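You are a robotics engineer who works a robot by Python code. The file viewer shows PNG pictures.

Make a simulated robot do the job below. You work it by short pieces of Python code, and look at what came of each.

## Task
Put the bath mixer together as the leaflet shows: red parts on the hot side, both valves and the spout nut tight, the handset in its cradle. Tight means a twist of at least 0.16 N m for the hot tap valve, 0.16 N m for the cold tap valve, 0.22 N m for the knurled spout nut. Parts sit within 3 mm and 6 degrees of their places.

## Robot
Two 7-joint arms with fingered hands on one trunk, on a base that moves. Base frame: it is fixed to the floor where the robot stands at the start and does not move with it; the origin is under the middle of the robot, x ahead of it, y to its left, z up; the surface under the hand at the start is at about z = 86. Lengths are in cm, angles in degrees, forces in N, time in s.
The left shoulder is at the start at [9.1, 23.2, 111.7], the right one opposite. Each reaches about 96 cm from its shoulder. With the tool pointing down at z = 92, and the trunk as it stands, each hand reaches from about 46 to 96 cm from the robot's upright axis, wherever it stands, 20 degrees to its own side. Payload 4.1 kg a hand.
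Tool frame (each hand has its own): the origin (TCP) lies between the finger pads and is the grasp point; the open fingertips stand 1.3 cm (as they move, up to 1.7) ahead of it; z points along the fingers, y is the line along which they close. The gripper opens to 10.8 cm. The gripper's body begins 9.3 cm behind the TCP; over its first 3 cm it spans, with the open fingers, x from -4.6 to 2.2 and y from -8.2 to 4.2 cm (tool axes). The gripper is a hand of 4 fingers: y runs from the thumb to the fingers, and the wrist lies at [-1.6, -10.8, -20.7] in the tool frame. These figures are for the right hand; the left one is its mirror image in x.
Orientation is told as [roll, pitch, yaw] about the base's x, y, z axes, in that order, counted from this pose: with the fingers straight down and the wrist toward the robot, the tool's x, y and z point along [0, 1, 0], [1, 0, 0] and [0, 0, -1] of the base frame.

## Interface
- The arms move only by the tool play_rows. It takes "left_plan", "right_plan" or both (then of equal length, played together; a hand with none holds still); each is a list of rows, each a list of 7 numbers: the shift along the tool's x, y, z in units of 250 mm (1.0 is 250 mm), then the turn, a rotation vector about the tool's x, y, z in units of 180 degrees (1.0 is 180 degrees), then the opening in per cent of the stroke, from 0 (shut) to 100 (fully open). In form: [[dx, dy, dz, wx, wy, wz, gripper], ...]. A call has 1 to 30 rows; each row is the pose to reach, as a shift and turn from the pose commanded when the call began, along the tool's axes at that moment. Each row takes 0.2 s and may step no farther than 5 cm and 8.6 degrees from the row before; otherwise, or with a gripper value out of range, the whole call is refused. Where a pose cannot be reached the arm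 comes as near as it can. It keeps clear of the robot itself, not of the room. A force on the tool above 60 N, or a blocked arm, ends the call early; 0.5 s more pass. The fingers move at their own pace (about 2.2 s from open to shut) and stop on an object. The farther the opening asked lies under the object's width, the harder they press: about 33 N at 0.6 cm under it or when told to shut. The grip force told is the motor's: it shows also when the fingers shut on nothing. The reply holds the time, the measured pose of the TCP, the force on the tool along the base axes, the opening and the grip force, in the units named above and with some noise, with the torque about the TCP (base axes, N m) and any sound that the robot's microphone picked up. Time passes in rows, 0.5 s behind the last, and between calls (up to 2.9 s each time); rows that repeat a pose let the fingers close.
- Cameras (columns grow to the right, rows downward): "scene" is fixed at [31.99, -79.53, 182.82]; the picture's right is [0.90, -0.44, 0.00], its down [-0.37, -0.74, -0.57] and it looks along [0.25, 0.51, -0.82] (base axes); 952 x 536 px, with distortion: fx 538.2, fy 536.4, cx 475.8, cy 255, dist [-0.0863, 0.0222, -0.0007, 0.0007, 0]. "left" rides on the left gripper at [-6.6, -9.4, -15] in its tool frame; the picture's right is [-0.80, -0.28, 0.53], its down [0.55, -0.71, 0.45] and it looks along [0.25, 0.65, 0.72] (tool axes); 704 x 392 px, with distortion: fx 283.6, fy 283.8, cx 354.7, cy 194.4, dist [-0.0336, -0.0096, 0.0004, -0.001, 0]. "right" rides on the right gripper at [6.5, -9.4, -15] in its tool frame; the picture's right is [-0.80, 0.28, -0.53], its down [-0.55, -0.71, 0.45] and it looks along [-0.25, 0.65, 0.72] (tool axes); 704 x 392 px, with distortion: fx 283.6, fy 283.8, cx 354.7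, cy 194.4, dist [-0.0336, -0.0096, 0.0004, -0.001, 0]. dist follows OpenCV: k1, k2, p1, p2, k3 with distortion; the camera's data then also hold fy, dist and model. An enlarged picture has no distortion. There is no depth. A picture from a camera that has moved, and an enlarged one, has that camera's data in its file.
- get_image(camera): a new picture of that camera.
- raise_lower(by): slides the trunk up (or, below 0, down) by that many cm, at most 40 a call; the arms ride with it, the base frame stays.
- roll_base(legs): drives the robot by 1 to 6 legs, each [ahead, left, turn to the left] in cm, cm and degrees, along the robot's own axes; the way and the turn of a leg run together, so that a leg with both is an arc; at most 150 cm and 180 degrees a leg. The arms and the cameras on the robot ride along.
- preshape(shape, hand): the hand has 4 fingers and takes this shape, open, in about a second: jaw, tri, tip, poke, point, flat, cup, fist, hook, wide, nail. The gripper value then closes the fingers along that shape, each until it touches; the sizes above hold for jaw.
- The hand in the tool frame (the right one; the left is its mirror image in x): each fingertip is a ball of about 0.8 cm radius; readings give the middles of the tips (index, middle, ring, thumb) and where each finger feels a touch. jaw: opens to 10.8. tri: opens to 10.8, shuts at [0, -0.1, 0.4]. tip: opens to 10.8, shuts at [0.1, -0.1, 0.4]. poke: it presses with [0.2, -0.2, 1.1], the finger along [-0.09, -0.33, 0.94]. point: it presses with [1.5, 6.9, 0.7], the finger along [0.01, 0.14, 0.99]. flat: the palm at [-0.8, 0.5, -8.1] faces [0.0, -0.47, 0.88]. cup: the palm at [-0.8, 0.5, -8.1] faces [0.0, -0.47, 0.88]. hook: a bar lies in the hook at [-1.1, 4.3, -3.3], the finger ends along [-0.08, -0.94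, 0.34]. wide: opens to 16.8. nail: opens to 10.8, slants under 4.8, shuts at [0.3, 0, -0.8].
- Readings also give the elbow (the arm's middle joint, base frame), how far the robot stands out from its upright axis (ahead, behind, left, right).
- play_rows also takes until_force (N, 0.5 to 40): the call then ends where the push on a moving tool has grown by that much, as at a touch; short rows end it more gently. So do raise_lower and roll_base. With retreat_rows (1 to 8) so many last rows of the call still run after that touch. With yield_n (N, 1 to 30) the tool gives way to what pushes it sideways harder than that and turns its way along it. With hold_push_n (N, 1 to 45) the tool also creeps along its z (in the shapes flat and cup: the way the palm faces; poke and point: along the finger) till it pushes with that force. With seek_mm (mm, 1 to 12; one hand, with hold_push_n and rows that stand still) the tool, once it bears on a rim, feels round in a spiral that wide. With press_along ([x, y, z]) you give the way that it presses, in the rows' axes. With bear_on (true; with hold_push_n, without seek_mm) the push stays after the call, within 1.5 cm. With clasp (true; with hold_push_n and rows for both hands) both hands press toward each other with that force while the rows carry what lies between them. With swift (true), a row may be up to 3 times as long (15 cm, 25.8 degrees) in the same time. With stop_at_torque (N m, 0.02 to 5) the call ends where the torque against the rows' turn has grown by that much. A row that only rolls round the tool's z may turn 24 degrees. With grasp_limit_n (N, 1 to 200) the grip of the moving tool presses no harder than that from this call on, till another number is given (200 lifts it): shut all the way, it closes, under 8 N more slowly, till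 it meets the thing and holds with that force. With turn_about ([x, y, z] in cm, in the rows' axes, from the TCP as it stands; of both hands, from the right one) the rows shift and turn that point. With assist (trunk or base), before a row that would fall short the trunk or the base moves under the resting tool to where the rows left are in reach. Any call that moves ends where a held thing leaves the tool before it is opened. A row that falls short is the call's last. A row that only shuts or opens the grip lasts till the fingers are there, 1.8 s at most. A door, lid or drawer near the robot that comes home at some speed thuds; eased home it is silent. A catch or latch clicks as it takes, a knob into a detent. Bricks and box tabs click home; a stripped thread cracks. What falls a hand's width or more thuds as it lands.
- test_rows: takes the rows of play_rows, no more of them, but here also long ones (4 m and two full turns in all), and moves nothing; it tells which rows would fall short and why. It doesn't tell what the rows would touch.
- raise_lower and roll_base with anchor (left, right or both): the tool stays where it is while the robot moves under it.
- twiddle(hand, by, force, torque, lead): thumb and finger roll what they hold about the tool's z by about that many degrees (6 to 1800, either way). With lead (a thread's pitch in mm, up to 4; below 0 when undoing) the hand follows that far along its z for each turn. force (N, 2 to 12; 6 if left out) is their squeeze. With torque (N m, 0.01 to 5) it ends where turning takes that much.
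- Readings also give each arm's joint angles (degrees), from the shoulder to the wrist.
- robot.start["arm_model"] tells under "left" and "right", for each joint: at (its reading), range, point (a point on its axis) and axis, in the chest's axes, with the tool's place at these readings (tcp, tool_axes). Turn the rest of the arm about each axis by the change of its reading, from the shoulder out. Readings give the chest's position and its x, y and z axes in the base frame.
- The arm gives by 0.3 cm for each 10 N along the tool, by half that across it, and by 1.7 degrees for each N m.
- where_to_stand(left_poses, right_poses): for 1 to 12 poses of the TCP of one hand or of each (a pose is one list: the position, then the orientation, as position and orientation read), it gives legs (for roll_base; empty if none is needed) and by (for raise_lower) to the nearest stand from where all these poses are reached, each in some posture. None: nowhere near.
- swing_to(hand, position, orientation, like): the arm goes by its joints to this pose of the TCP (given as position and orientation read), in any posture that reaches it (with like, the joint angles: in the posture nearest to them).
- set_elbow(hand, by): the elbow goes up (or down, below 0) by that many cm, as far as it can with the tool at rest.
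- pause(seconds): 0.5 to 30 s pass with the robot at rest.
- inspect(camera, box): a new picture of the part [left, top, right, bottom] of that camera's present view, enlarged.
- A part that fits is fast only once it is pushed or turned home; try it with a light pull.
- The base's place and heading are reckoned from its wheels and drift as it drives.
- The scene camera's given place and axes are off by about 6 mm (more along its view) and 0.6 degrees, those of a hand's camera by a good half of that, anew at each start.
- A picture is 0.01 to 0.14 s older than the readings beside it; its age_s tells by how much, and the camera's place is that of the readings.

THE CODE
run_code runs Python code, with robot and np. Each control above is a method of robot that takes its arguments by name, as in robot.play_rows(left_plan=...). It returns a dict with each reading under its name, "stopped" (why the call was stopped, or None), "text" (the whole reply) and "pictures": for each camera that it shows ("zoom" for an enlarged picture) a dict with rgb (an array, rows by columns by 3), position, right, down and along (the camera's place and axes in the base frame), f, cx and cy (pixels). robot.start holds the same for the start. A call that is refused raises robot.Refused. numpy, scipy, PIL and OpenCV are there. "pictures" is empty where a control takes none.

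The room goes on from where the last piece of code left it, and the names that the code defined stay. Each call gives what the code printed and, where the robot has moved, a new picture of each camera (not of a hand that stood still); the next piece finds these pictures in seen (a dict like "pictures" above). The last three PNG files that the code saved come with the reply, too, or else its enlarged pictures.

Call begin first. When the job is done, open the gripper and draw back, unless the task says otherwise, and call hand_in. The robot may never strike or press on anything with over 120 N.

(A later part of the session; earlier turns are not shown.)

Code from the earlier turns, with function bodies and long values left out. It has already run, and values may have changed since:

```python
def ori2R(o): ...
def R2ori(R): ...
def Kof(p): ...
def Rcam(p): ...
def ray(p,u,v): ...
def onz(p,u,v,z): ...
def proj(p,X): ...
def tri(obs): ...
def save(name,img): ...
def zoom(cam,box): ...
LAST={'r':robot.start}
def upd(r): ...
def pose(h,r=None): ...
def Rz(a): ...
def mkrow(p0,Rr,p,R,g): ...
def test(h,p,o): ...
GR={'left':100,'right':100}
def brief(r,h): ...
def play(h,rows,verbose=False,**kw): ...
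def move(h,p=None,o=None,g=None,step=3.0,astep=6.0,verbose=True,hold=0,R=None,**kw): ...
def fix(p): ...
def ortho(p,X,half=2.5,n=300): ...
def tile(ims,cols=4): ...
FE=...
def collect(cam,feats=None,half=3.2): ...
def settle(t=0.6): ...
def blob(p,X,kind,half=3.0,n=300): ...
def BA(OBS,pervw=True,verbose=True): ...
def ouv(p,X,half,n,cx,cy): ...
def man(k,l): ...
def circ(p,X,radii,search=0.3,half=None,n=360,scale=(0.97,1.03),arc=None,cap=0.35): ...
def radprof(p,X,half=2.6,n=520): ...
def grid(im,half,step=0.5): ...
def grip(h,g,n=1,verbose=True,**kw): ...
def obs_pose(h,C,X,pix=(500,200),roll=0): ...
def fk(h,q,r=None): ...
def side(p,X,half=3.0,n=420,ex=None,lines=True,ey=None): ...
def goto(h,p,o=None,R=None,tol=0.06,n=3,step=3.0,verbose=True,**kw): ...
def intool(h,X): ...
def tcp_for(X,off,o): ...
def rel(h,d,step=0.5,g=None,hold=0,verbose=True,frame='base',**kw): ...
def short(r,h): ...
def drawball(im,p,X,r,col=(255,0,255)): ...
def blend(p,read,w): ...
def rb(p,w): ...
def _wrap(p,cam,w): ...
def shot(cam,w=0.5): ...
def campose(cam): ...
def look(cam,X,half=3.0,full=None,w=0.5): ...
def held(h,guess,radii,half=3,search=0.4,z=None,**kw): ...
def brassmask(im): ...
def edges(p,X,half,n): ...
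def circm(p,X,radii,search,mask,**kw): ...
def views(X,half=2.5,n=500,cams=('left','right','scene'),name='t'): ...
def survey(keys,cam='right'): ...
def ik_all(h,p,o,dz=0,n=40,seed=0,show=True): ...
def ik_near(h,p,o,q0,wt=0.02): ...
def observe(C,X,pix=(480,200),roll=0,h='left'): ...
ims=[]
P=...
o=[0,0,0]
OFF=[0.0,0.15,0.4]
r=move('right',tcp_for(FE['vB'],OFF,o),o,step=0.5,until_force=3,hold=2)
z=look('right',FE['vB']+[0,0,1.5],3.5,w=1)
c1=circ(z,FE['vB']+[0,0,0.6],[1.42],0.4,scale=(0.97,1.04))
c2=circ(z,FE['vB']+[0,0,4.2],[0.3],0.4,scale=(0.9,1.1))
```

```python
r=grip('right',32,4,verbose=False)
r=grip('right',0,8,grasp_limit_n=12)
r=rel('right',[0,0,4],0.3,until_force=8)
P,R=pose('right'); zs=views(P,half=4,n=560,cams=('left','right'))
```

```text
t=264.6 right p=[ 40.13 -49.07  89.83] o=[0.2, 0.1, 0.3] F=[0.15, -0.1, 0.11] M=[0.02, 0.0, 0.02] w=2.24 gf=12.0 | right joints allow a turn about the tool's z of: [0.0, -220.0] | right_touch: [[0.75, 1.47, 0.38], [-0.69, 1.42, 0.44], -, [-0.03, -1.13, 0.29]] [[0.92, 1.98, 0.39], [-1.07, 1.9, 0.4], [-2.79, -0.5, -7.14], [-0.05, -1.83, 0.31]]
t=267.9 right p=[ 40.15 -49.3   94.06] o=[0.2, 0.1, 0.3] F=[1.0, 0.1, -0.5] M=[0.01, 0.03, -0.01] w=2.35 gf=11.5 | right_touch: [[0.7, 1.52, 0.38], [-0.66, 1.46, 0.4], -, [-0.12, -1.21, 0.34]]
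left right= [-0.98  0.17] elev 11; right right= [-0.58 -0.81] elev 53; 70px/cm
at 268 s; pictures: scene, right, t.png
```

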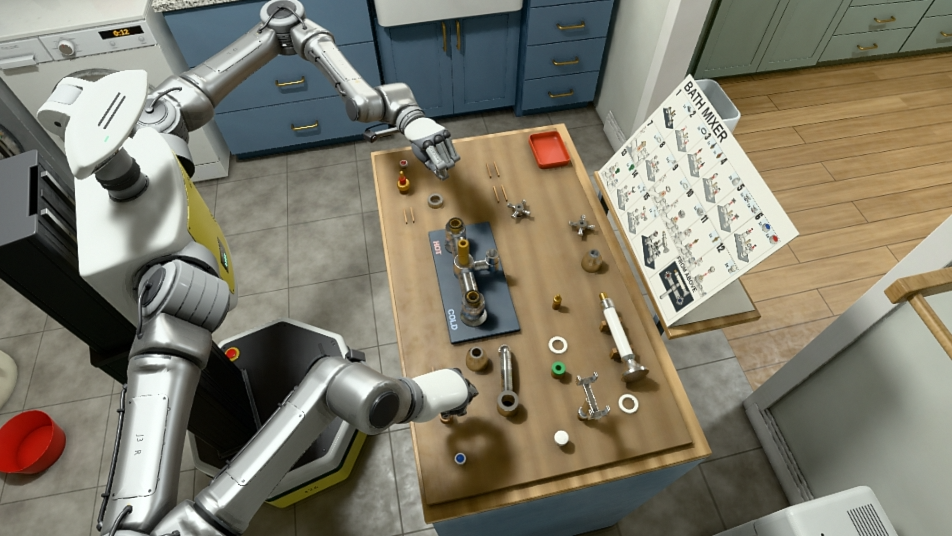

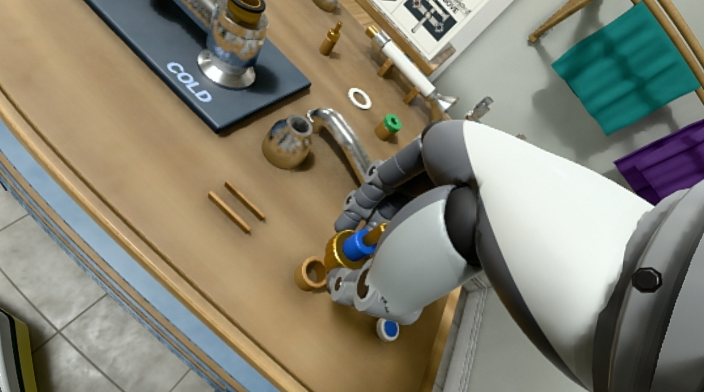

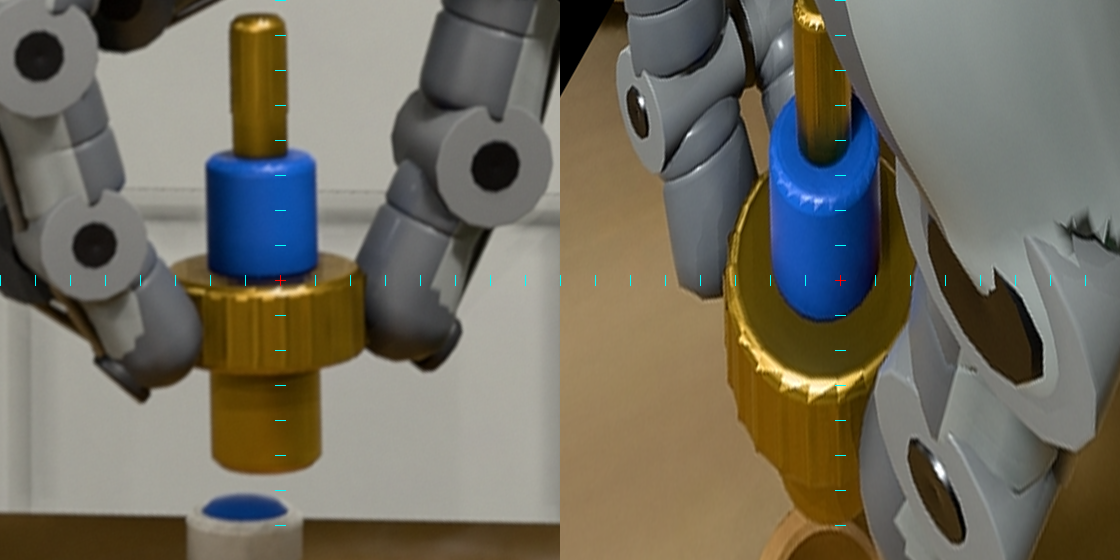

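```python
r=rel('right',[0,0,11],1.5,verbose=False)
o=[0,0,50]; off=[0.1,0.17,2.6]; T=tcp_for(FE['cold'],off,o)
r=move('right',[T[0],T[1],105],o,step=2,astep=5); print(r['right_joint angles'],r['right_elbow'])
r=goto('right',T+[0,0,1.2],o,step=1.0,n=1)
r=rel('right',[0,0,-0.7],0.2,hold=2); print(brief(r,'right'),r['right_joint angles'])
zs=views(FE['cold']+[0,0,2.5],half=4.5,n=560)
```

```text
t=273.5 right p=[ 53.84 -33.02 105.01] o=[0.2, 0.4, 49.9] F=[-0.1, -0.3, -1.3] M=[-0.01, -0.05, 0.02] w=2.42 gf=12.0 | right joints allow a turn about the tool's z of: [190.0, -180.0] | right_touch: [[0.83, 1.51, 0.32], [-0.72, 1.43, 0.45], -, [-0.09, -1.34, 0.26]]
[126.6, 97.6, -115.4, 123.0, 119.9, -48.0, -10.8] [16.77, -57.29, 128.55]
t=276.8 right p=[ 53.77 -33.2   99.66] o=[-0.2, 0.1, 50.0] F=[0.4, 0.1, -1.1] M=[0.0, 0.01, -0.01] w=2.41 gf=12.1
t=278.5 right p=[ 53.88 -33.12  98.87] o=[-0.1, 0.1, 50.0] F=[0.02, 0.26, -0.61] M=[0.0, 0.03, -0.02] w=2.41 gf=11.8 | right_touch: [[0.84, 1.29, 0.3], [-0.73, 1.37, 0.47], -, [-0.12, -1.29, 0.3]]
t=278.5 right p=[ 53.88 -33.12  98.87] o=[-0.1, 0.1, 50.0] F=[0.02, 0.26, -0.61] M=[0.0, 0.03, -0.02] w=2.41 gf=11.8 | right joints allow a turn about the tool's z of: [180.0, -180.0] | right_touch: [[0.84, 1.29, 0.3], [-0.73, 1.37, 0.47], -, [-0.12, -1.29, 0.3]] [119.7, 97.1, -117.7, 126.5, 112.8, -39.6, -9.5]
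left right= [-1.  -0.1] elev 10; right right= [ 0.25 -0.97] elev 54; scene right= [ 0.9  -0.43] elev 59; 62px/cm
at 278 s; pictures: scene, right, t.png
```

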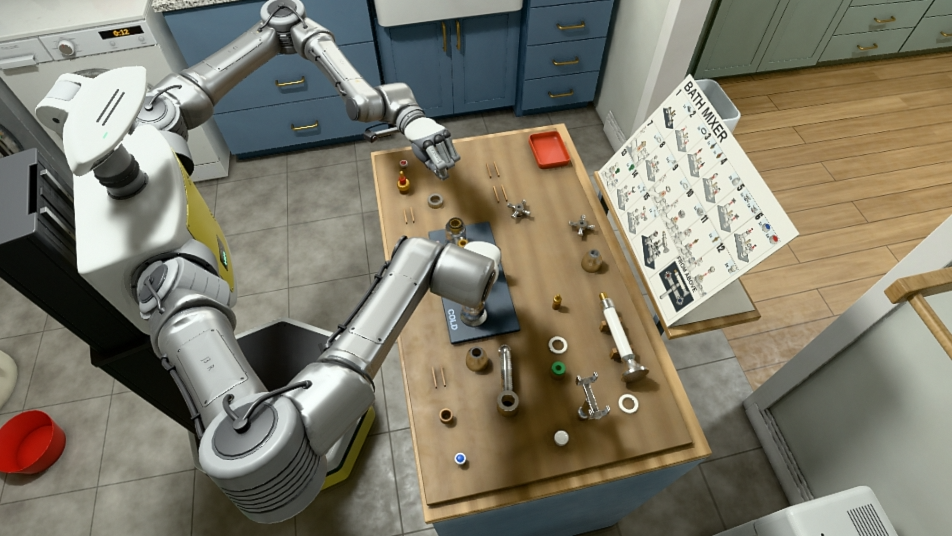

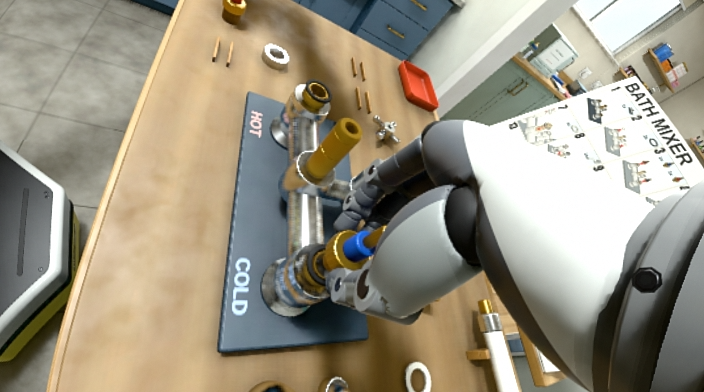

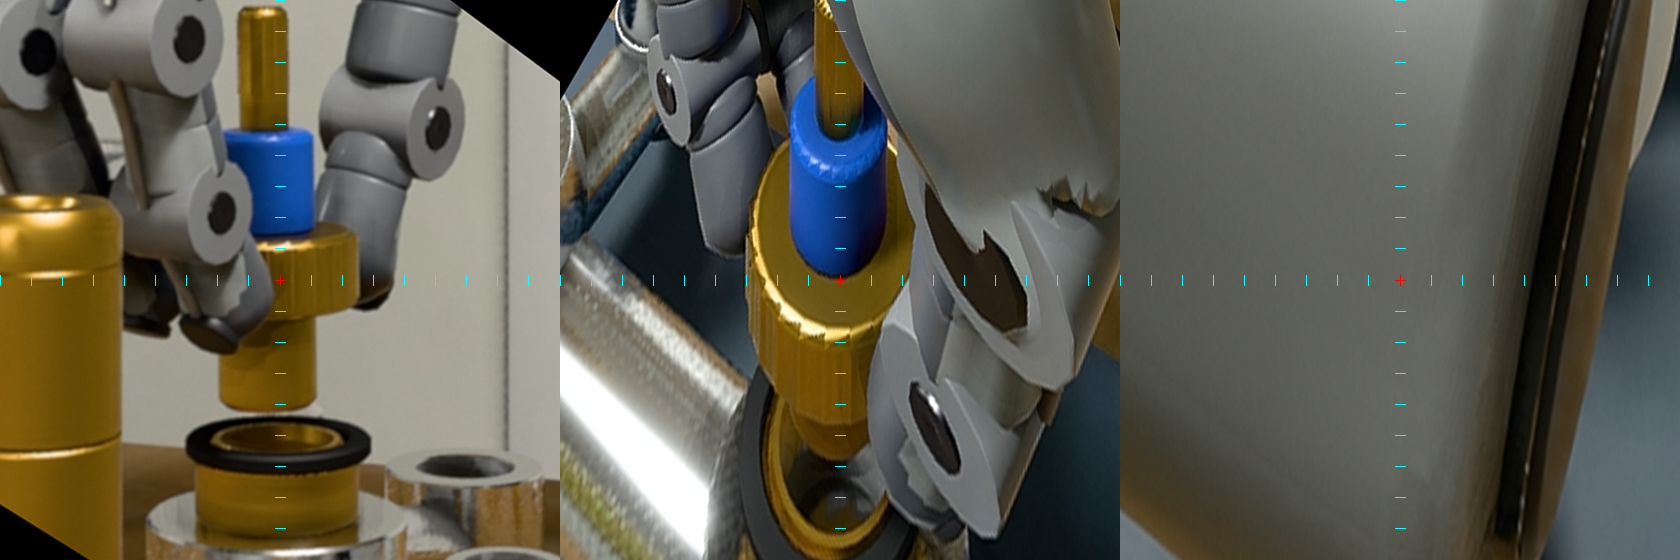

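```python
r=rel('right',[-0.14,0.0,-0.3],0.1,hold=2)
zs=views(FE['cold']+[0,0,0.3],cams=('left','right'))
```

```text
t=280.2 right p=[ 53.66 -33.12  98.58] o=[-0.2, 0.1, 49.8] F=[0.09, -0.08, -0.92] M=[0.0, -0.02, 0.02] w=2.4 gf=12.0 | right_touch: [[0.8, 1.41, 0.28], [-0.72, 1.4, 0.46], -, [-0.09, -1.3, 0.34]]
left right= [-1.  -0.1] elev 13; right right= [ 0.24 -0.97] elev 57; 100px/cm
at 280 s; pictures: scene, t.png
```

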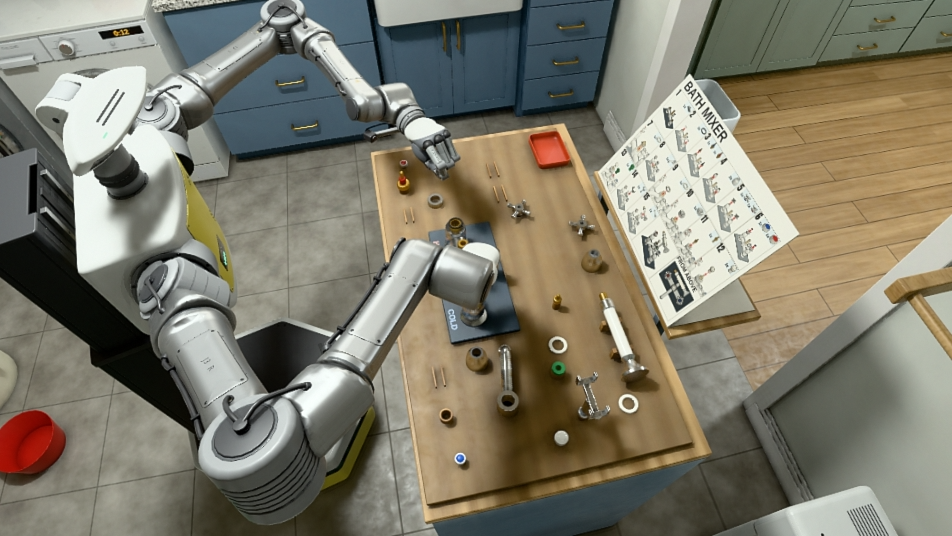

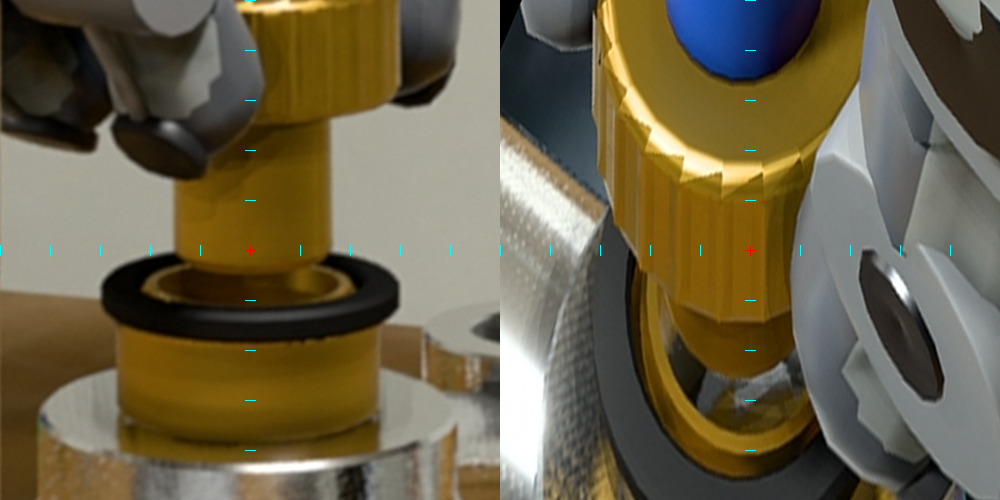

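```python
r=rel('right',[0.02,0.0,-1.9],0.08,until_force=4)
zs=views(FE['cold']+[0,0,0.8],cams=('left','right'))
```

```text
t=283.9 right p=[ 53.7  -33.11  97.49] o=[0.0, 0.2, 50.0] F=[0.5, 0.7, -1.3] M=[0.03, 0.0, 0.05] w=2.32 gf=11.5 STOP:stopped in row 16 (right hand): the force on the tool changed by as much as was asked; the commanded pose now lies on the row's line, as far along as the tool got | stopped in row 16 (right hand): the force on the tool changed by as much as was asked; the commanded pose now lies on the row's line, as far along as the tool got | right_touch: [[0.82, 1.37, 0.43], [-0.69, 1.44, 0.41], -, [-0.16, -1.22, 0.34]]
left right= [-1.  -0.1] elev 12; right right= [ 0.25 -0.97] elev 54; 100px/cm
at 284 s; pictures: scene, right, t.png
```

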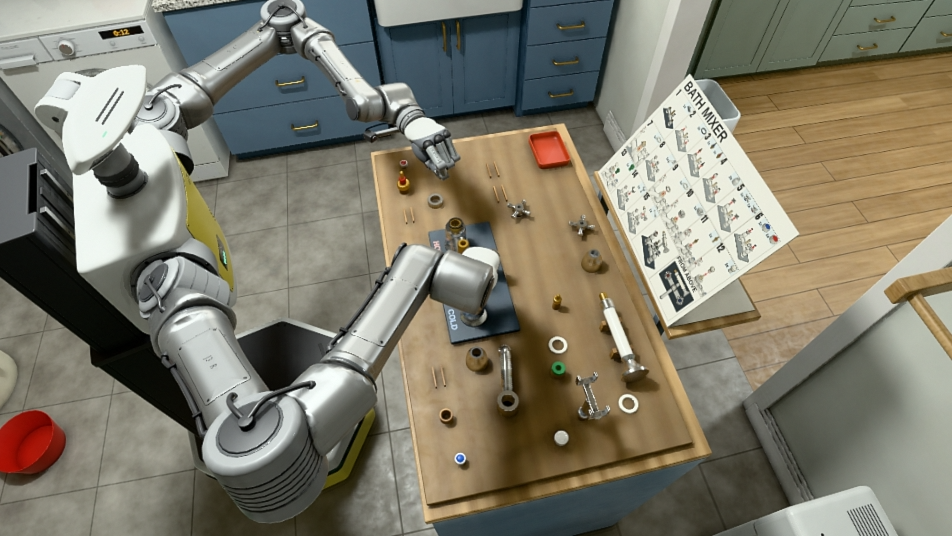

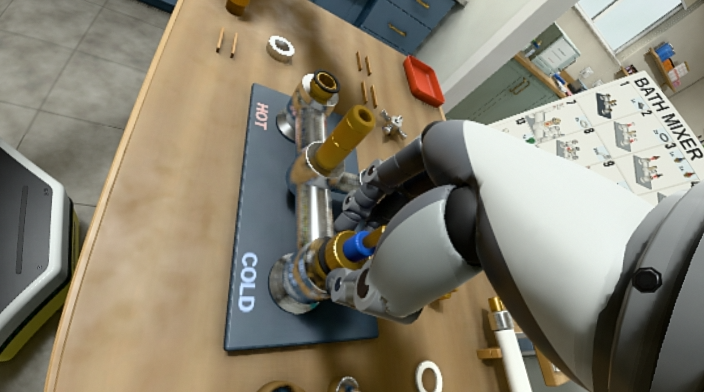

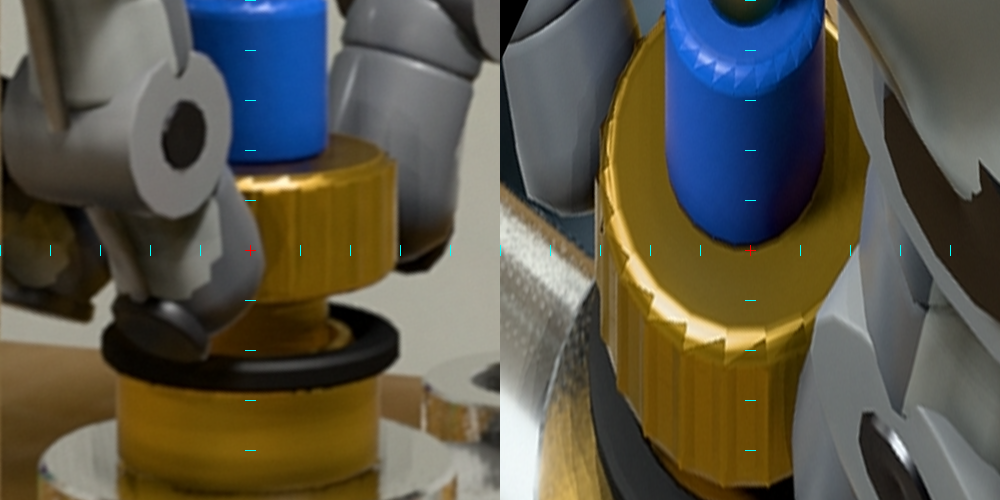

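```python
def turn(h,deg,about=(0.05,0.15,0),astep=6,dz=0,hold=0,verbose=True,**kw):
    n=int(np.ceil(abs(deg)/astep)); rows=[[0,0,dz*(i+1)/n/25,0,0,deg*(i+1)/n/180,GR[h]] for i in range(n)]; rows+=[rows[-1]]*hold
    r=robot.play_rows(**{h+'_plan':rows},turn_about=[float(a) for a in about],**kw); LAST['r']=r
    if verbose or r.get('stopped'): print(short(r,h)[:420])
    return r
r=turn('right',50,astep=4,hold_push_n=4,stop_at_torque=0.12)
if not r['stopped']: r=turn('right',50,astep=4,hold_push_n=4,stop_at_torque=0.12)
print(r['right_joint angles'])
zs=views(FE['cold']+[0,0,0.8],cams=('left','right','scene'))
```

```text
t=286.9 right p=[ 53.65 -32.97  97.41] o=[-0.1, 0.2, -0.1] F=[0.5, -0.6, 2.4] M=[-0.05, -0.06, 0.06] w=2.41 gf=12.0 | right_touch: [[0.81, 1.37, 0.42], [-0.71, 1.42, 0.34], -, [-0.2, -1.29, 0.35]]
t=290.1 right p=[ 53.65 -32.98  97.26] o=[-0.3, -0.3, -49.8] F=[-0.7, 0.8, 2.3] M=[0.02, 0.01, -0.01] w=2.38 gf=12.2 | right_touch: [[0.74, 1.36, 0.31], [-0.7, 1.37, 0.51], -, [-0.15, -1.22, 0.32]]
[113.8, 81.1, -114.7, 140.7, 68.4, -86.7, 130.6]
left right= [-1.  -0.1] elev 12; right right= [-1.   -0.08] elev 54; scene right= [ 0.9  -0.43] elev 59; 100px/cm
at 290 s; pictures: scene, right, t.png
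```

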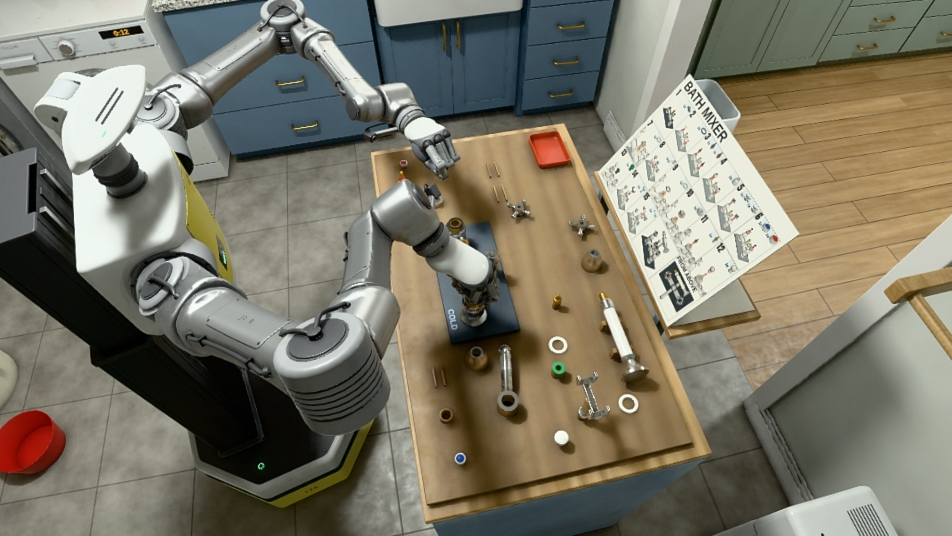

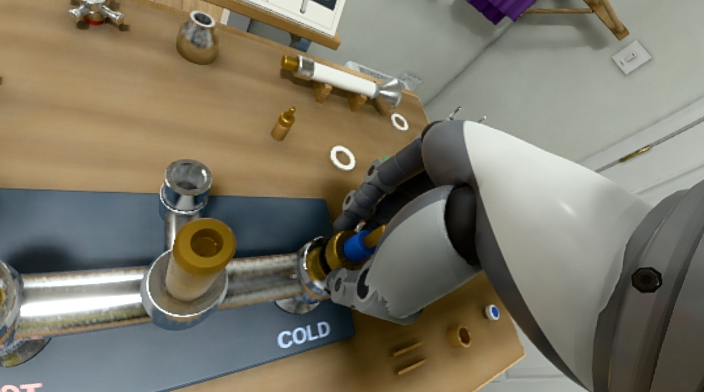

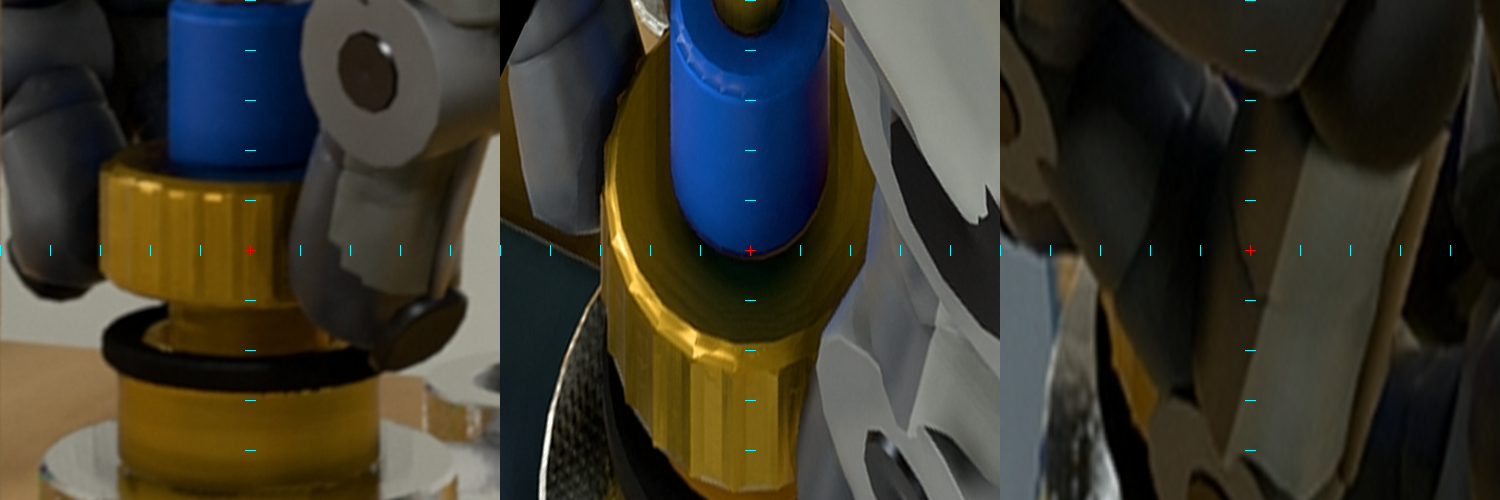

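```python
def stroke(h,back,fwd,gopen=36,F=12,tq=0.12,about=(0.05,0.15,0),astep=5,push=3):
    grip(h,gopen,4,verbose=False)
    r=turn(h,-back,about,astep=8,verbose=False,hold=1,until_force=6)
    if r['stopped']: return r
    r=grip(h,0,6,verbose=False,grasp_limit_n=F); f0=r.get(h+'_mean force')
    r=turn(h,fwd,about,astep=astep,hold_push_n=push,stop_at_torque=tq,verbose=False)
    if not r['stopped']: print(f0,short(r,h).split(' | ')[0])
    return r
for i in range(5):
    r=stroke('right',100,100)
    if r['stopped']: break
print(r['right_joint angles'])
zs=views(FE['cold']+[0,0,0.8],cams=('left','right'))
```

```text
[0.85, 0.02, -0.08] t=302.1 right p=[ 53.54 -32.99  97.06] o=[-0.3, 0.1, -50.1] F=[0.6, -1.9, 3.5] M=[-0.01, -0.03, 0.03] w=2.32 gf=12.2
[0.6, 1.09, -0.25] t=314.8 right p=[ 53.66 -32.85  96.41] o=[-0.2, 0.2, -50.0] F=[3.5, -0.3, 2.4] M=[-0.03, -0.05, 0.12] w=2.05 gf=11.7
[0.52, -0.1, 0.21] t=327.9 right p=[ 53.61 -33.04  96.11] o=[0.0, -0.3, -49.9] F=[0.7, -3.8, 4.7] M=[-0.04, -0.02, 0.03] w=2.09 gf=12.1
t=338.6 right p=[ 53.64 -32.67  95.95] o=[0.1, 0.1, 20.2] F=[0.1, 2.7, 1.1] M=[0.02, 0.05, 0.13] w=2.31 gf=11.7 STOP:stopped in row 7 (right hand): the torque grew by the amount asked; the commanded pose is now the measured one | stopped in row 7 (right hand): the torque grew by the amount asked; the commanded pose is now the measured one | right_touch: [[0.63, 1.1, 0.08], [-0.58, 1.97, 1.3], -, [-0.06, -1.5, 0.5]]
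[91.4, 99.5, -96.4, 138.1, 67.6, -44.0, 49.6]
left right= [-1.  -0.1] elev 12; right right= [-0.28 -0.96] elev 52; 100px/cm
at 339 s; pictures: scene, right, t.png
```

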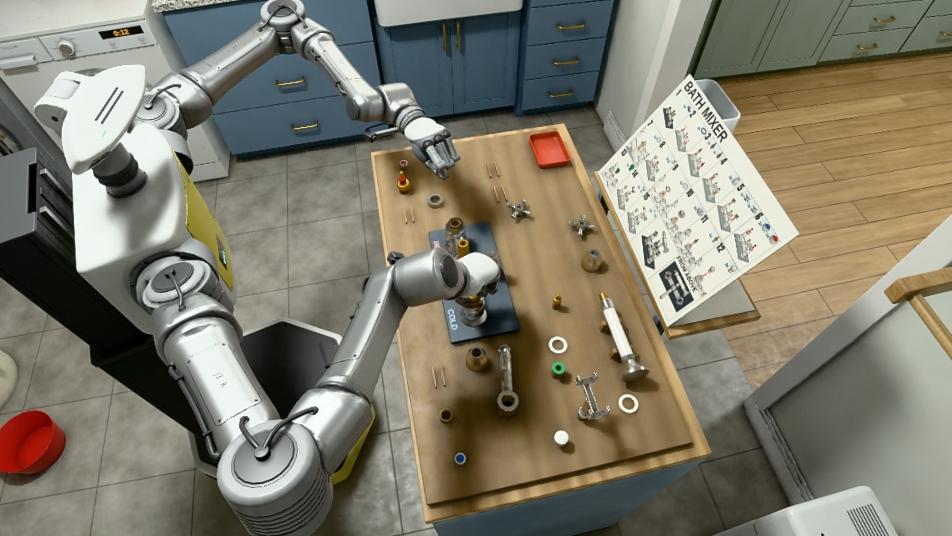

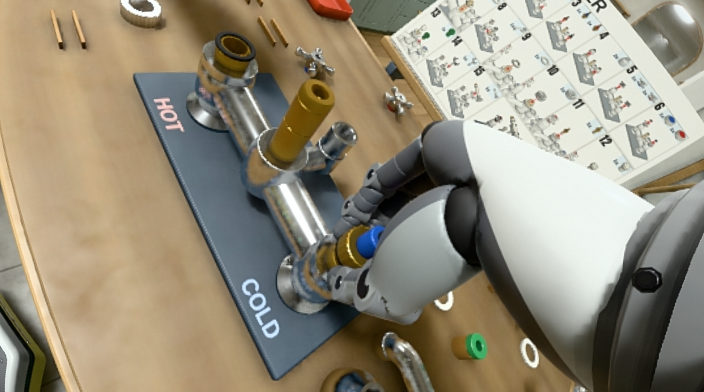

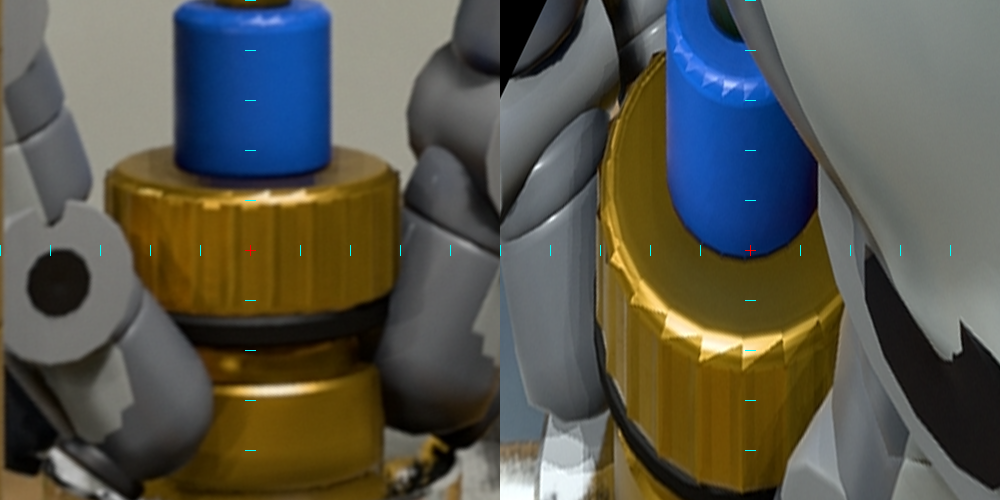

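```python
for g in (22,25,28,32,38):
    r=grip('right',g,2,verbose=False); print(g,short(r,'right')[:260])
r=rel('right',[0,0,1.4],0.3,hold=1)
zs=views(FE['cold']+[0,0,0.3],cams=('left','right'))
```

```text
22 t=339.4 right p=[ 53.7  -32.99  95.88] o=[0.0, 0.1, 20.1] F=[0.15, 1.84, 1.04] M=[0.01, -0.01, -0.01] w=2.36 gf=0.1 | right_touch: [[0.73, 1.41, 0.65], [-0.69, 2.13, 1.25], -, [-0.14, -1.19, 0.18]]
25 t=340.2 right p=[ 53.71 -32.98  95.87] o=[0.0, 0.1, 20.1] F=[-0.25, 0.9, 0.6] M=[0.02, -0.02, 0.04] w=2.79 gf=0.0 | right_touch: [[0.72, 1.49, 0.88], -, -, -]
28 t=340.9 right p=[ 53.71 -33.02  95.86] o=[0.0, 0.1, 20.1] F=[-0.1, 0.37, 0.43] M=[0.01, 0.02, 0.01] w=2.82 gf=0.1
32 t=342.0 right p=[ 53.71 -33.    95.85] o=[0.0, 0.1, 20.1] F=[0.27, 0.1, -0.19] M=[-0.03, 0.02, -0.03] w=3.46 gf=0.1
38 t=342.8 right p=[ 53.71 -33.    95.85] o=[0.0, 0.1, 20.1] F=[-0.11, 0.16, 0.11] M=[-0.01, 0.0, -0.01] w=4.16 gf=0.1
t=344.3 right p=[ 53.72 -32.91  97.25] o=[0.0, 0.1, 20.1] F=[0.4, -0.3, 0.1] M=[0.02, 0.0, 0.03] w=4.17 gf=0.0
left right= [-1.  -0.1] elev 13; right right= [-0.28 -0.96] elev 55; 100px/cm
at 344 s; pictures: scene, right, t.png
```

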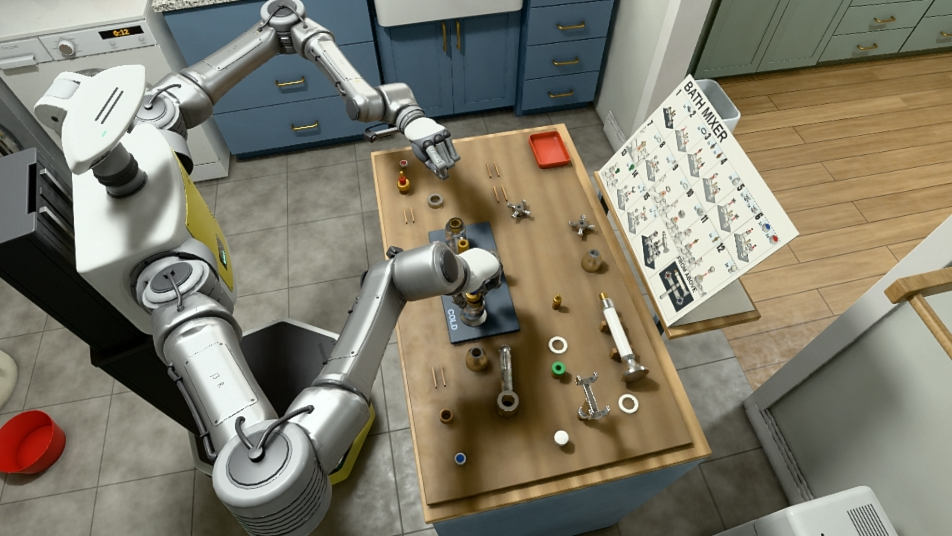

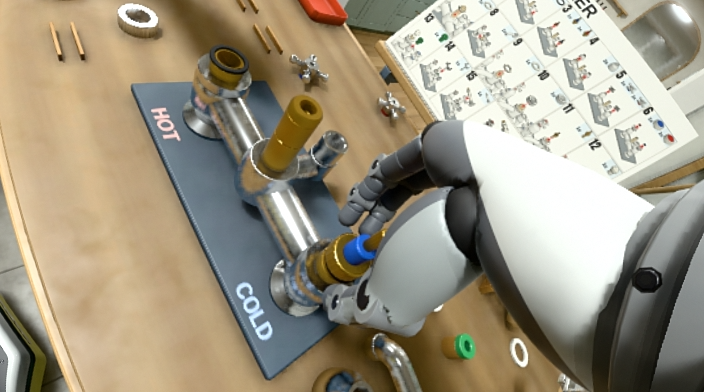

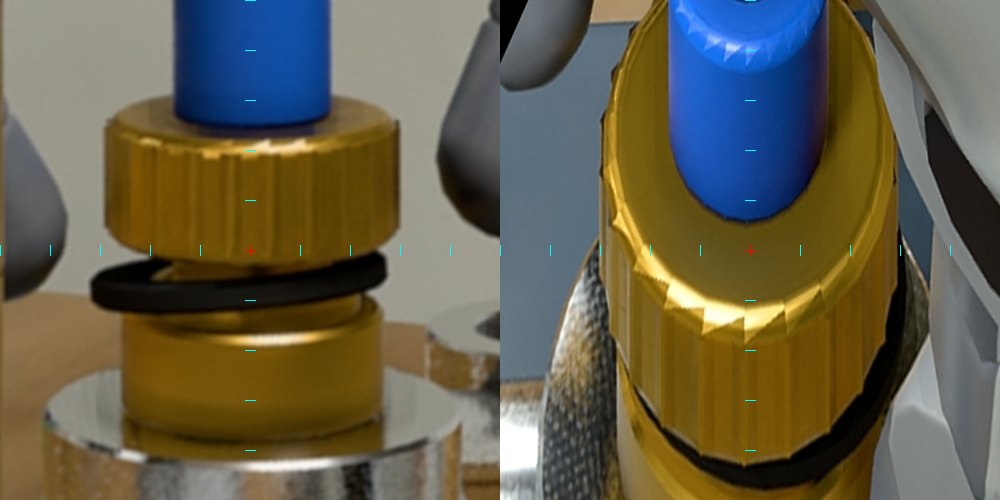

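```python
r=turn('right',65,astep=6,hold=1,until_force=4)
r=rel('right',[0,0,-0.9],0.15,hold=1,until_force=3); print(r['right_fingertips'],intool('right',FE['cold']))
r=rel('right',[0,-0.55,0],0.05,frame='tool',hold=1,until_force=2.5); print(r['right_fingertips'],intool('right',FE['cold']))
zs=views(FE['cold']+[0,0,0.3],cams=('left','right','scene'))
```

```text
t=347.3 right p=[ 53.62 -32.8   97.22] o=[-0.4, -0.1, -45.1] F=[-0.1, 0.9, 0.2] M=[0.02, 0.01, -0.03] w=4.16 gf=0.1
t=348.8 right p=[ 53.67 -32.71  96.43] o=[-0.4, -0.1, -45.1] F=[0.3, 0.6, -0.6] M=[0.0, 0.02, -0.02] w=4.16 gf=0.0
[[0.9, 2.77, 0.36], [-0.91, 2.9, 0.42], [-2.69, -0.66, -5.99], [-0.22, -2.91, 0.34]] [-0.13  0.28  0.54]
t=351.6 right p=[ 53.34 -32.38  96.43] o=[-0.3, 0.0, -45.0] F=[1.1, -1.5, 0.2] M=[-0.02, 0.01, 0.03] w=4.2 gf=0.0 | right_touch: [-, [-0.81, 2.26, 0.51], -, -]
[[0.9, 2.77, 0.36], [-0.91, 2.9, 0.42], [-2.69, -0.66, -5.99], [-0.22, -2.91, 0.34]] [-0.14  0.75  0.54]
left right= [-1.  -0.1] elev 13; right right= [-0.98 -0.18] elev 52; scene right= [ 0.9  -0.43] elev 59; 100px/cm
at 352 s; pictures: scene, right, t.png
```

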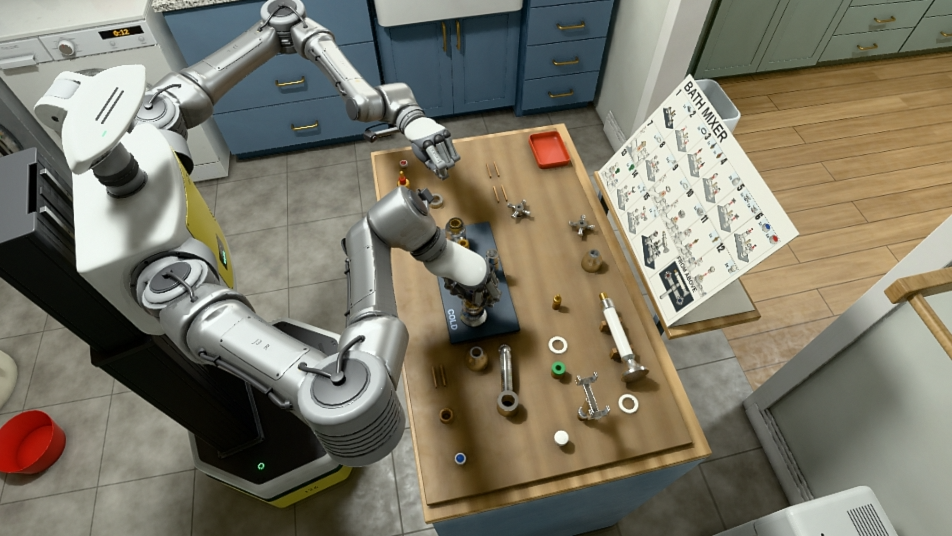

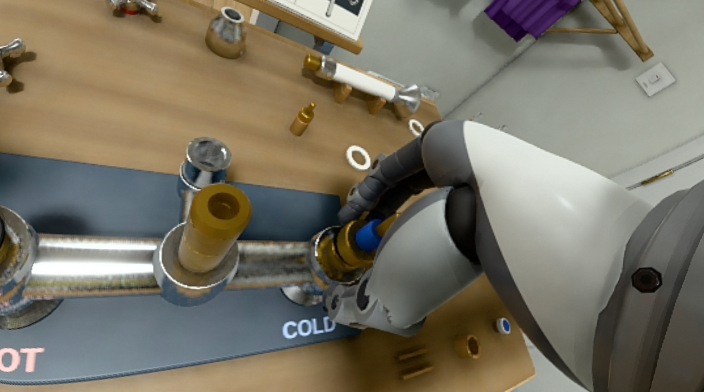

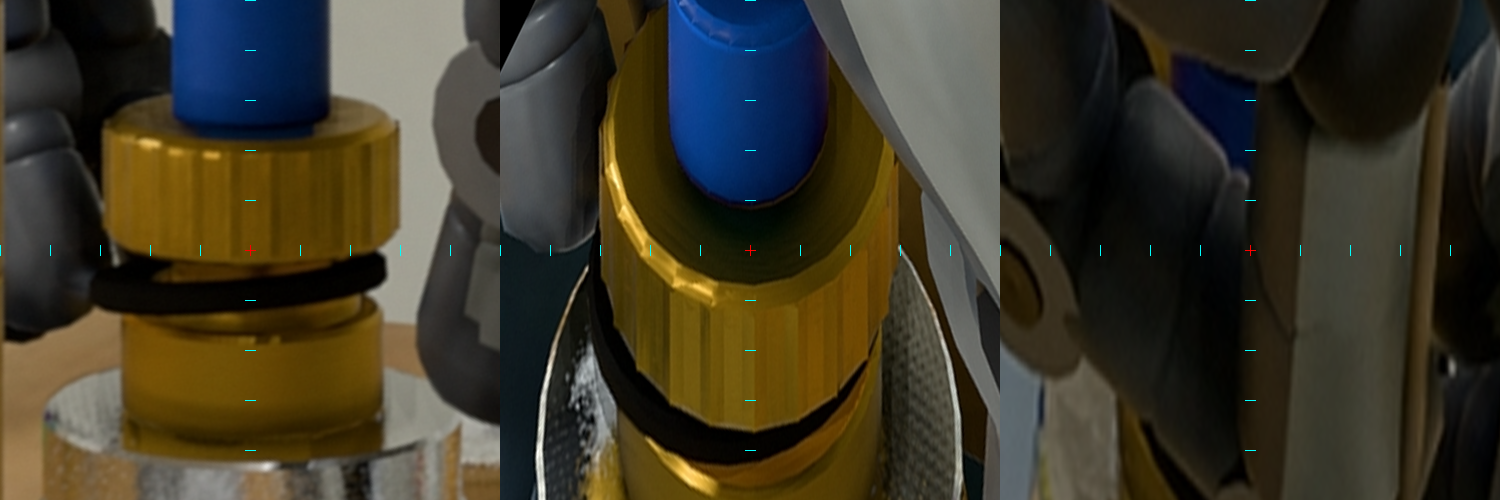

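```python
r=settle(); print(short(r,'right'))
r=rel('right',[0,-0.15,0],0.03,frame='tool',hold=2,until_force=3); print(r['right_fingertips'],intool('right',FE['cold']))
zs=views(FE['cold']+[0,0,0.1],half=2,cams=('left','right'))
```

```text
t=352.2 right p=[ 53.33 -32.35  96.43] o=[-0.3, 0.0, -45.0] F=[0.39, -0.23, -0.07] M=[0.02, 0.02, 0.03] w=4.21 gf=0.0
t=354.0 right p=[ 53.07 -32.3   96.24] o=[-0.3, 0.0, -45.0] F=[0.03, -0.06, -0.07] M=[-0.01, -0.01, 0.02] w=4.26 gf=0.0
[[0.9, 2.77, 0.36], [-0.84, 2.91, 0.33], [-2.69, -0.66, -5.99], [-0.22, -2.91, 0.34]] [-0.    1.    0.35]
left right= [-1.  -0.1] elev 13; right right= [-0.98 -0.2 ] elev 52; 125px/cm
at 354 s; pictures: scene, t.png
```

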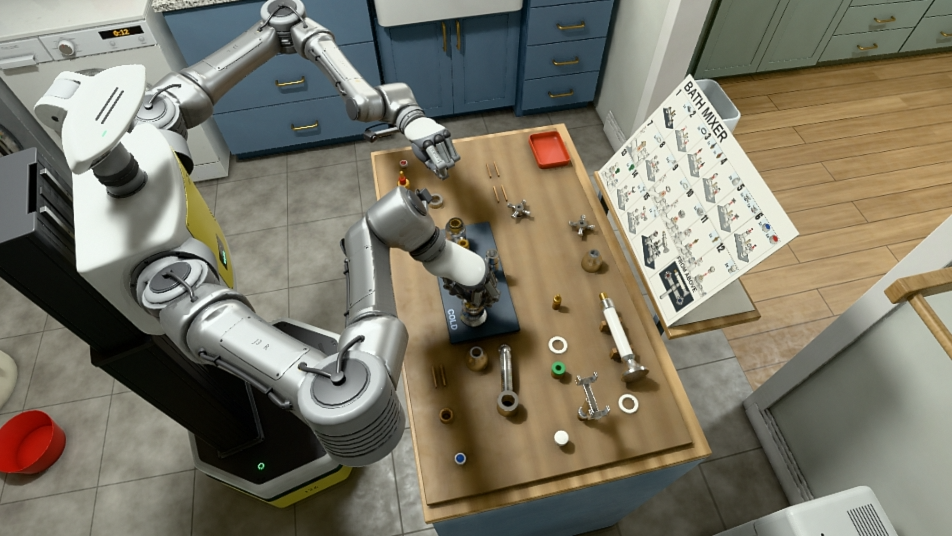

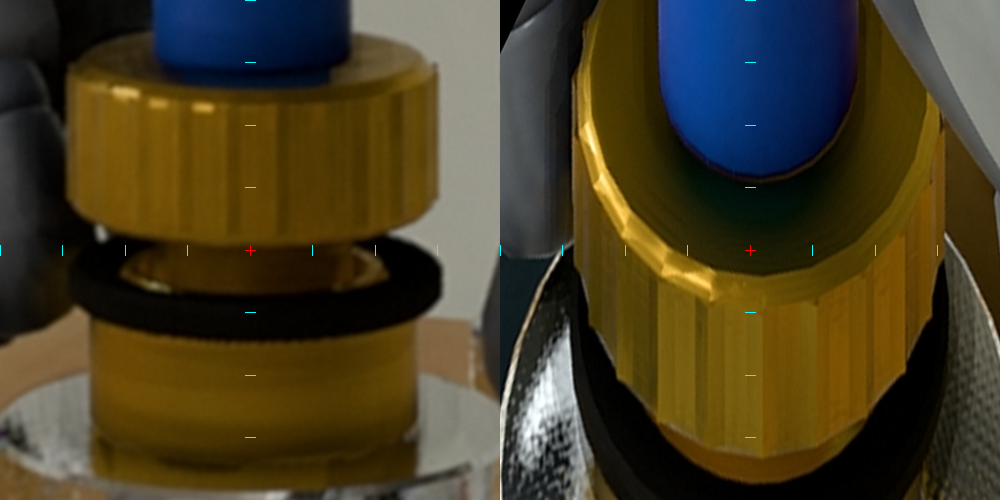

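```python
r=rel('right',[0,0.75,0],0.15,frame='tool',verbose=False)
r=rel('right',[0,0,1.1],0.3,verbose=False)
def recentre(h,X,z,yaw,off=(0.0,0.15,0),n=1):
    o=[0,0,yaw]; T=tcp_for([X[0],X[1],z],off,o); return goto(h,T,o,n=n,step=1,verbose=False,until_force=6)
def stroke(h,back,fwd,gopen=36,F=14,tq=0.12,about=(0.0,0.15,0),astep=5,dz=0.04):
    grip(h,gopen,4,verbose=False)
    if back:
        r=turn(h,-back,about,astep=8,verbose=False,hold=1,until_force=6)
        if r['stopped']: return r
    r=grip(h,0,6,verbose=False,grasp_limit_n=F); f0=r.get(h+'_mean force')
    r=turn(h,fwd,about,astep=astep,dz=dz,stop_at_torque=tq,verbose=False,hold=2)
    if not r['stopped']: print(f0,short(r,h)[:250])
    return r
r=turn('right',-95,astep=8,hold=1,until_force=6,verbose=False)
r=recentre('right',FE['cold'],97.35,50); print(short(r,'right'))
ims=[]
for i in range(3):
    r=stroke('right',100 if i else 0,100)
    ims.append(side(look('left',FE['cold']+[0,0,0.6],2.3),FE['cold']+[0,0,0.6],2,500))
    if r['stopped']: break
save('t',tile(ims,3))
```

```text
t=361.2 right p=[ 53.82 -33.23  97.33] o=[0.0, 0.1, 50.4] F=[0.1, 0.5, -0.2] M=[0.01, 0.03, -0.01] w=4.26 gf=0.3
[0.66, 0.46, 0.1] t=369.4 right p=[ 53.79 -32.98  97.16] o=[0.0, -0.6, -49.9] F=[-4.25, -1.88, 0.04] M=[0.0, 0.05, 0.03] w=2.32 gf=13.7 | right_touch: [[0.79, 1.39, 0.37], [-0.72, 1.29, 0.38], -, [-0.08, -1.39, 0.34]]
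[1.19, 0.36, 0.36] t=382.2 right p=[ 53.66 -33.15  97.25] o=[-0.1, -0.1, -49.9] F=[-3.93, -2.96, 0.53] M=[-0.03, 0.01, 0.02] w=2.2 gf=14.4 | right_touch: [[0.74, 1.33, 0.37], [-0.69, 1.16, 0.36], -, [-0.06, -1.43, 0.24]]
[0.42, 0.4, 0.01] t=395.3 right p=[ 53.64 -33.05  97.15] o=[0.0, -0.7, -50.0] F=[-5.69, -5.08, 0.66] M=[0.02, 0.02, 0.0] w=2.08 gf=13.8 | right_touch: [[0.75, 1.3, 0.34], [-0.6, 1.16, 0.41], -, [0.02, -1.42, 0.31]]
at 395 s; pictures: scene, right, t.png
```

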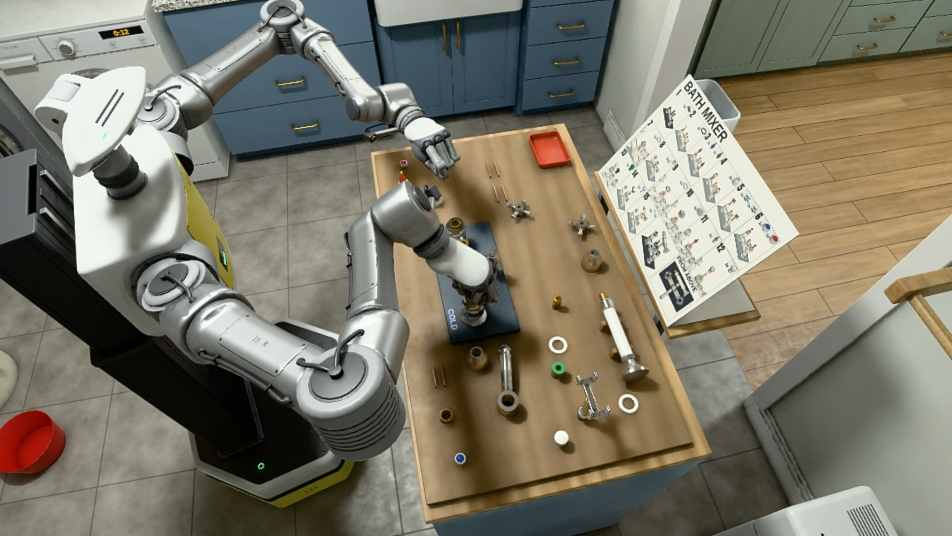

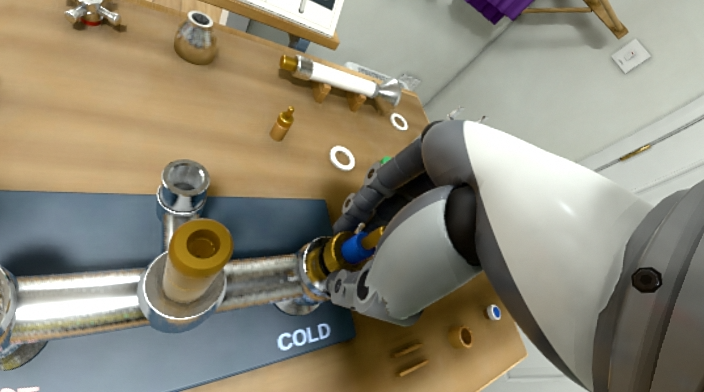

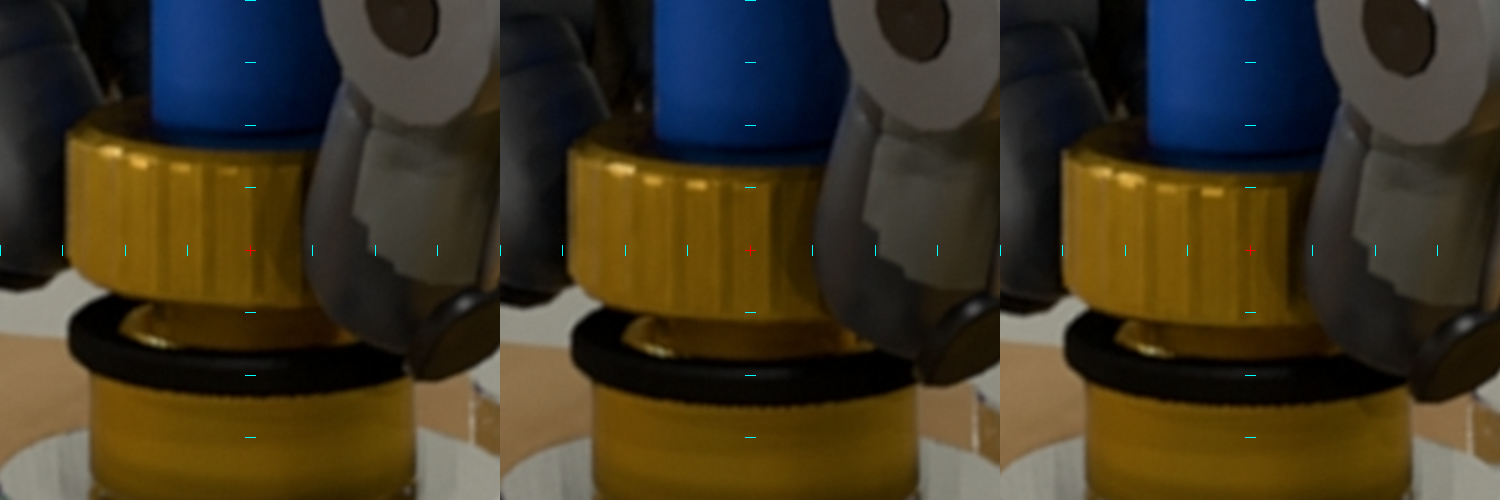

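```python
ims=[]
for i in range(6):
    r=stroke('right',100,100,about=(0.07,0.07,0),dz=0.035)
    if i%2==1 or r['stopped']: ims.append(side(look('left',FE['cold']+[0,0,0.6],2.3),FE['cold']+[0,0,0.6],2,500))
    if r['stopped']: break
save('t',tile(ims,3))
```

```text
[0.21, 0.43, -0.06] t=408.0 right p=[ 53.82 -33.09  97.13] o=[0.2, -0.4, -50.2] F=[-1.92, -4.69, -0.02] M=[-0.05, -0.03, 0.05] w=1.8 gf=14.1 | right_touch: [[0.81, 1.13, 0.57], [-0.69, 1.25, 0.42], -, [-0.15, -1.47, 0.26]]
[-0.28, 0.03, 0.14] t=422.4 right p=[ 53.72 -33.06  97.  ] o=[0.1, -0.4, -49.8] F=[-4.9, -7.53, -0.23] M=[-0.05, 0.0, 0.04] w=2.03 gf=14.1 | right_touch: [[0.7, 1.23, 0.43], [-0.56, 1.21, 0.38], -, [-0.01, -1.52, 0.3]]
[0.6, 0.72, -0.01] t=435.4 right p=[ 53.75 -33.2   97.08] o=[-0.1, -0.5, -49.8] F=[-3.4, -7.11, 0.41] M=[-0.03, 0.01, 0.05] w=2.04 gf=14.2 | right_touch: [[0.82, 1.12, 0.35], [-0.63, 1.11, 0.36], -, [-0.04, -1.63, 0.29]]
[1.21, 0.32, 0.23] t=448.8 right p=[ 53.61 -33.28  97.  ] o=[-0.3, -0.2, -49.7] F=[-5.29, -8.68, 1.78] M=[-0.06, -0.02, 0.03] w=1.93 gf=13.9 | right_touch: [[0.95, 1.08, 0.52], [-0.62, 1.05, 0.37], -, [-0.01, -1.62, 0.31]]
t=461.5 right p=[ 53.66 -33.06  97.02] o=[0.0, -0.5, -34.4] F=[-2.3, -4.9, -0.3] M=[-0.01, -0.01, 0.07] w=1.92 gf=14.1 STOP:stopped in row 18 (right hand): the torque grew by the amount asked; the commanded pose is now the measured one | stopped in row 18 (right hand): the torque grew by the amount asked; the commanded pose is now the measured one | right_touch: [[0.75, 1.16, 0.34], [-0.57, 1.06, 0.33], -, [0.06, -1.
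at 462 s; pictures: scene, right, t.png
```

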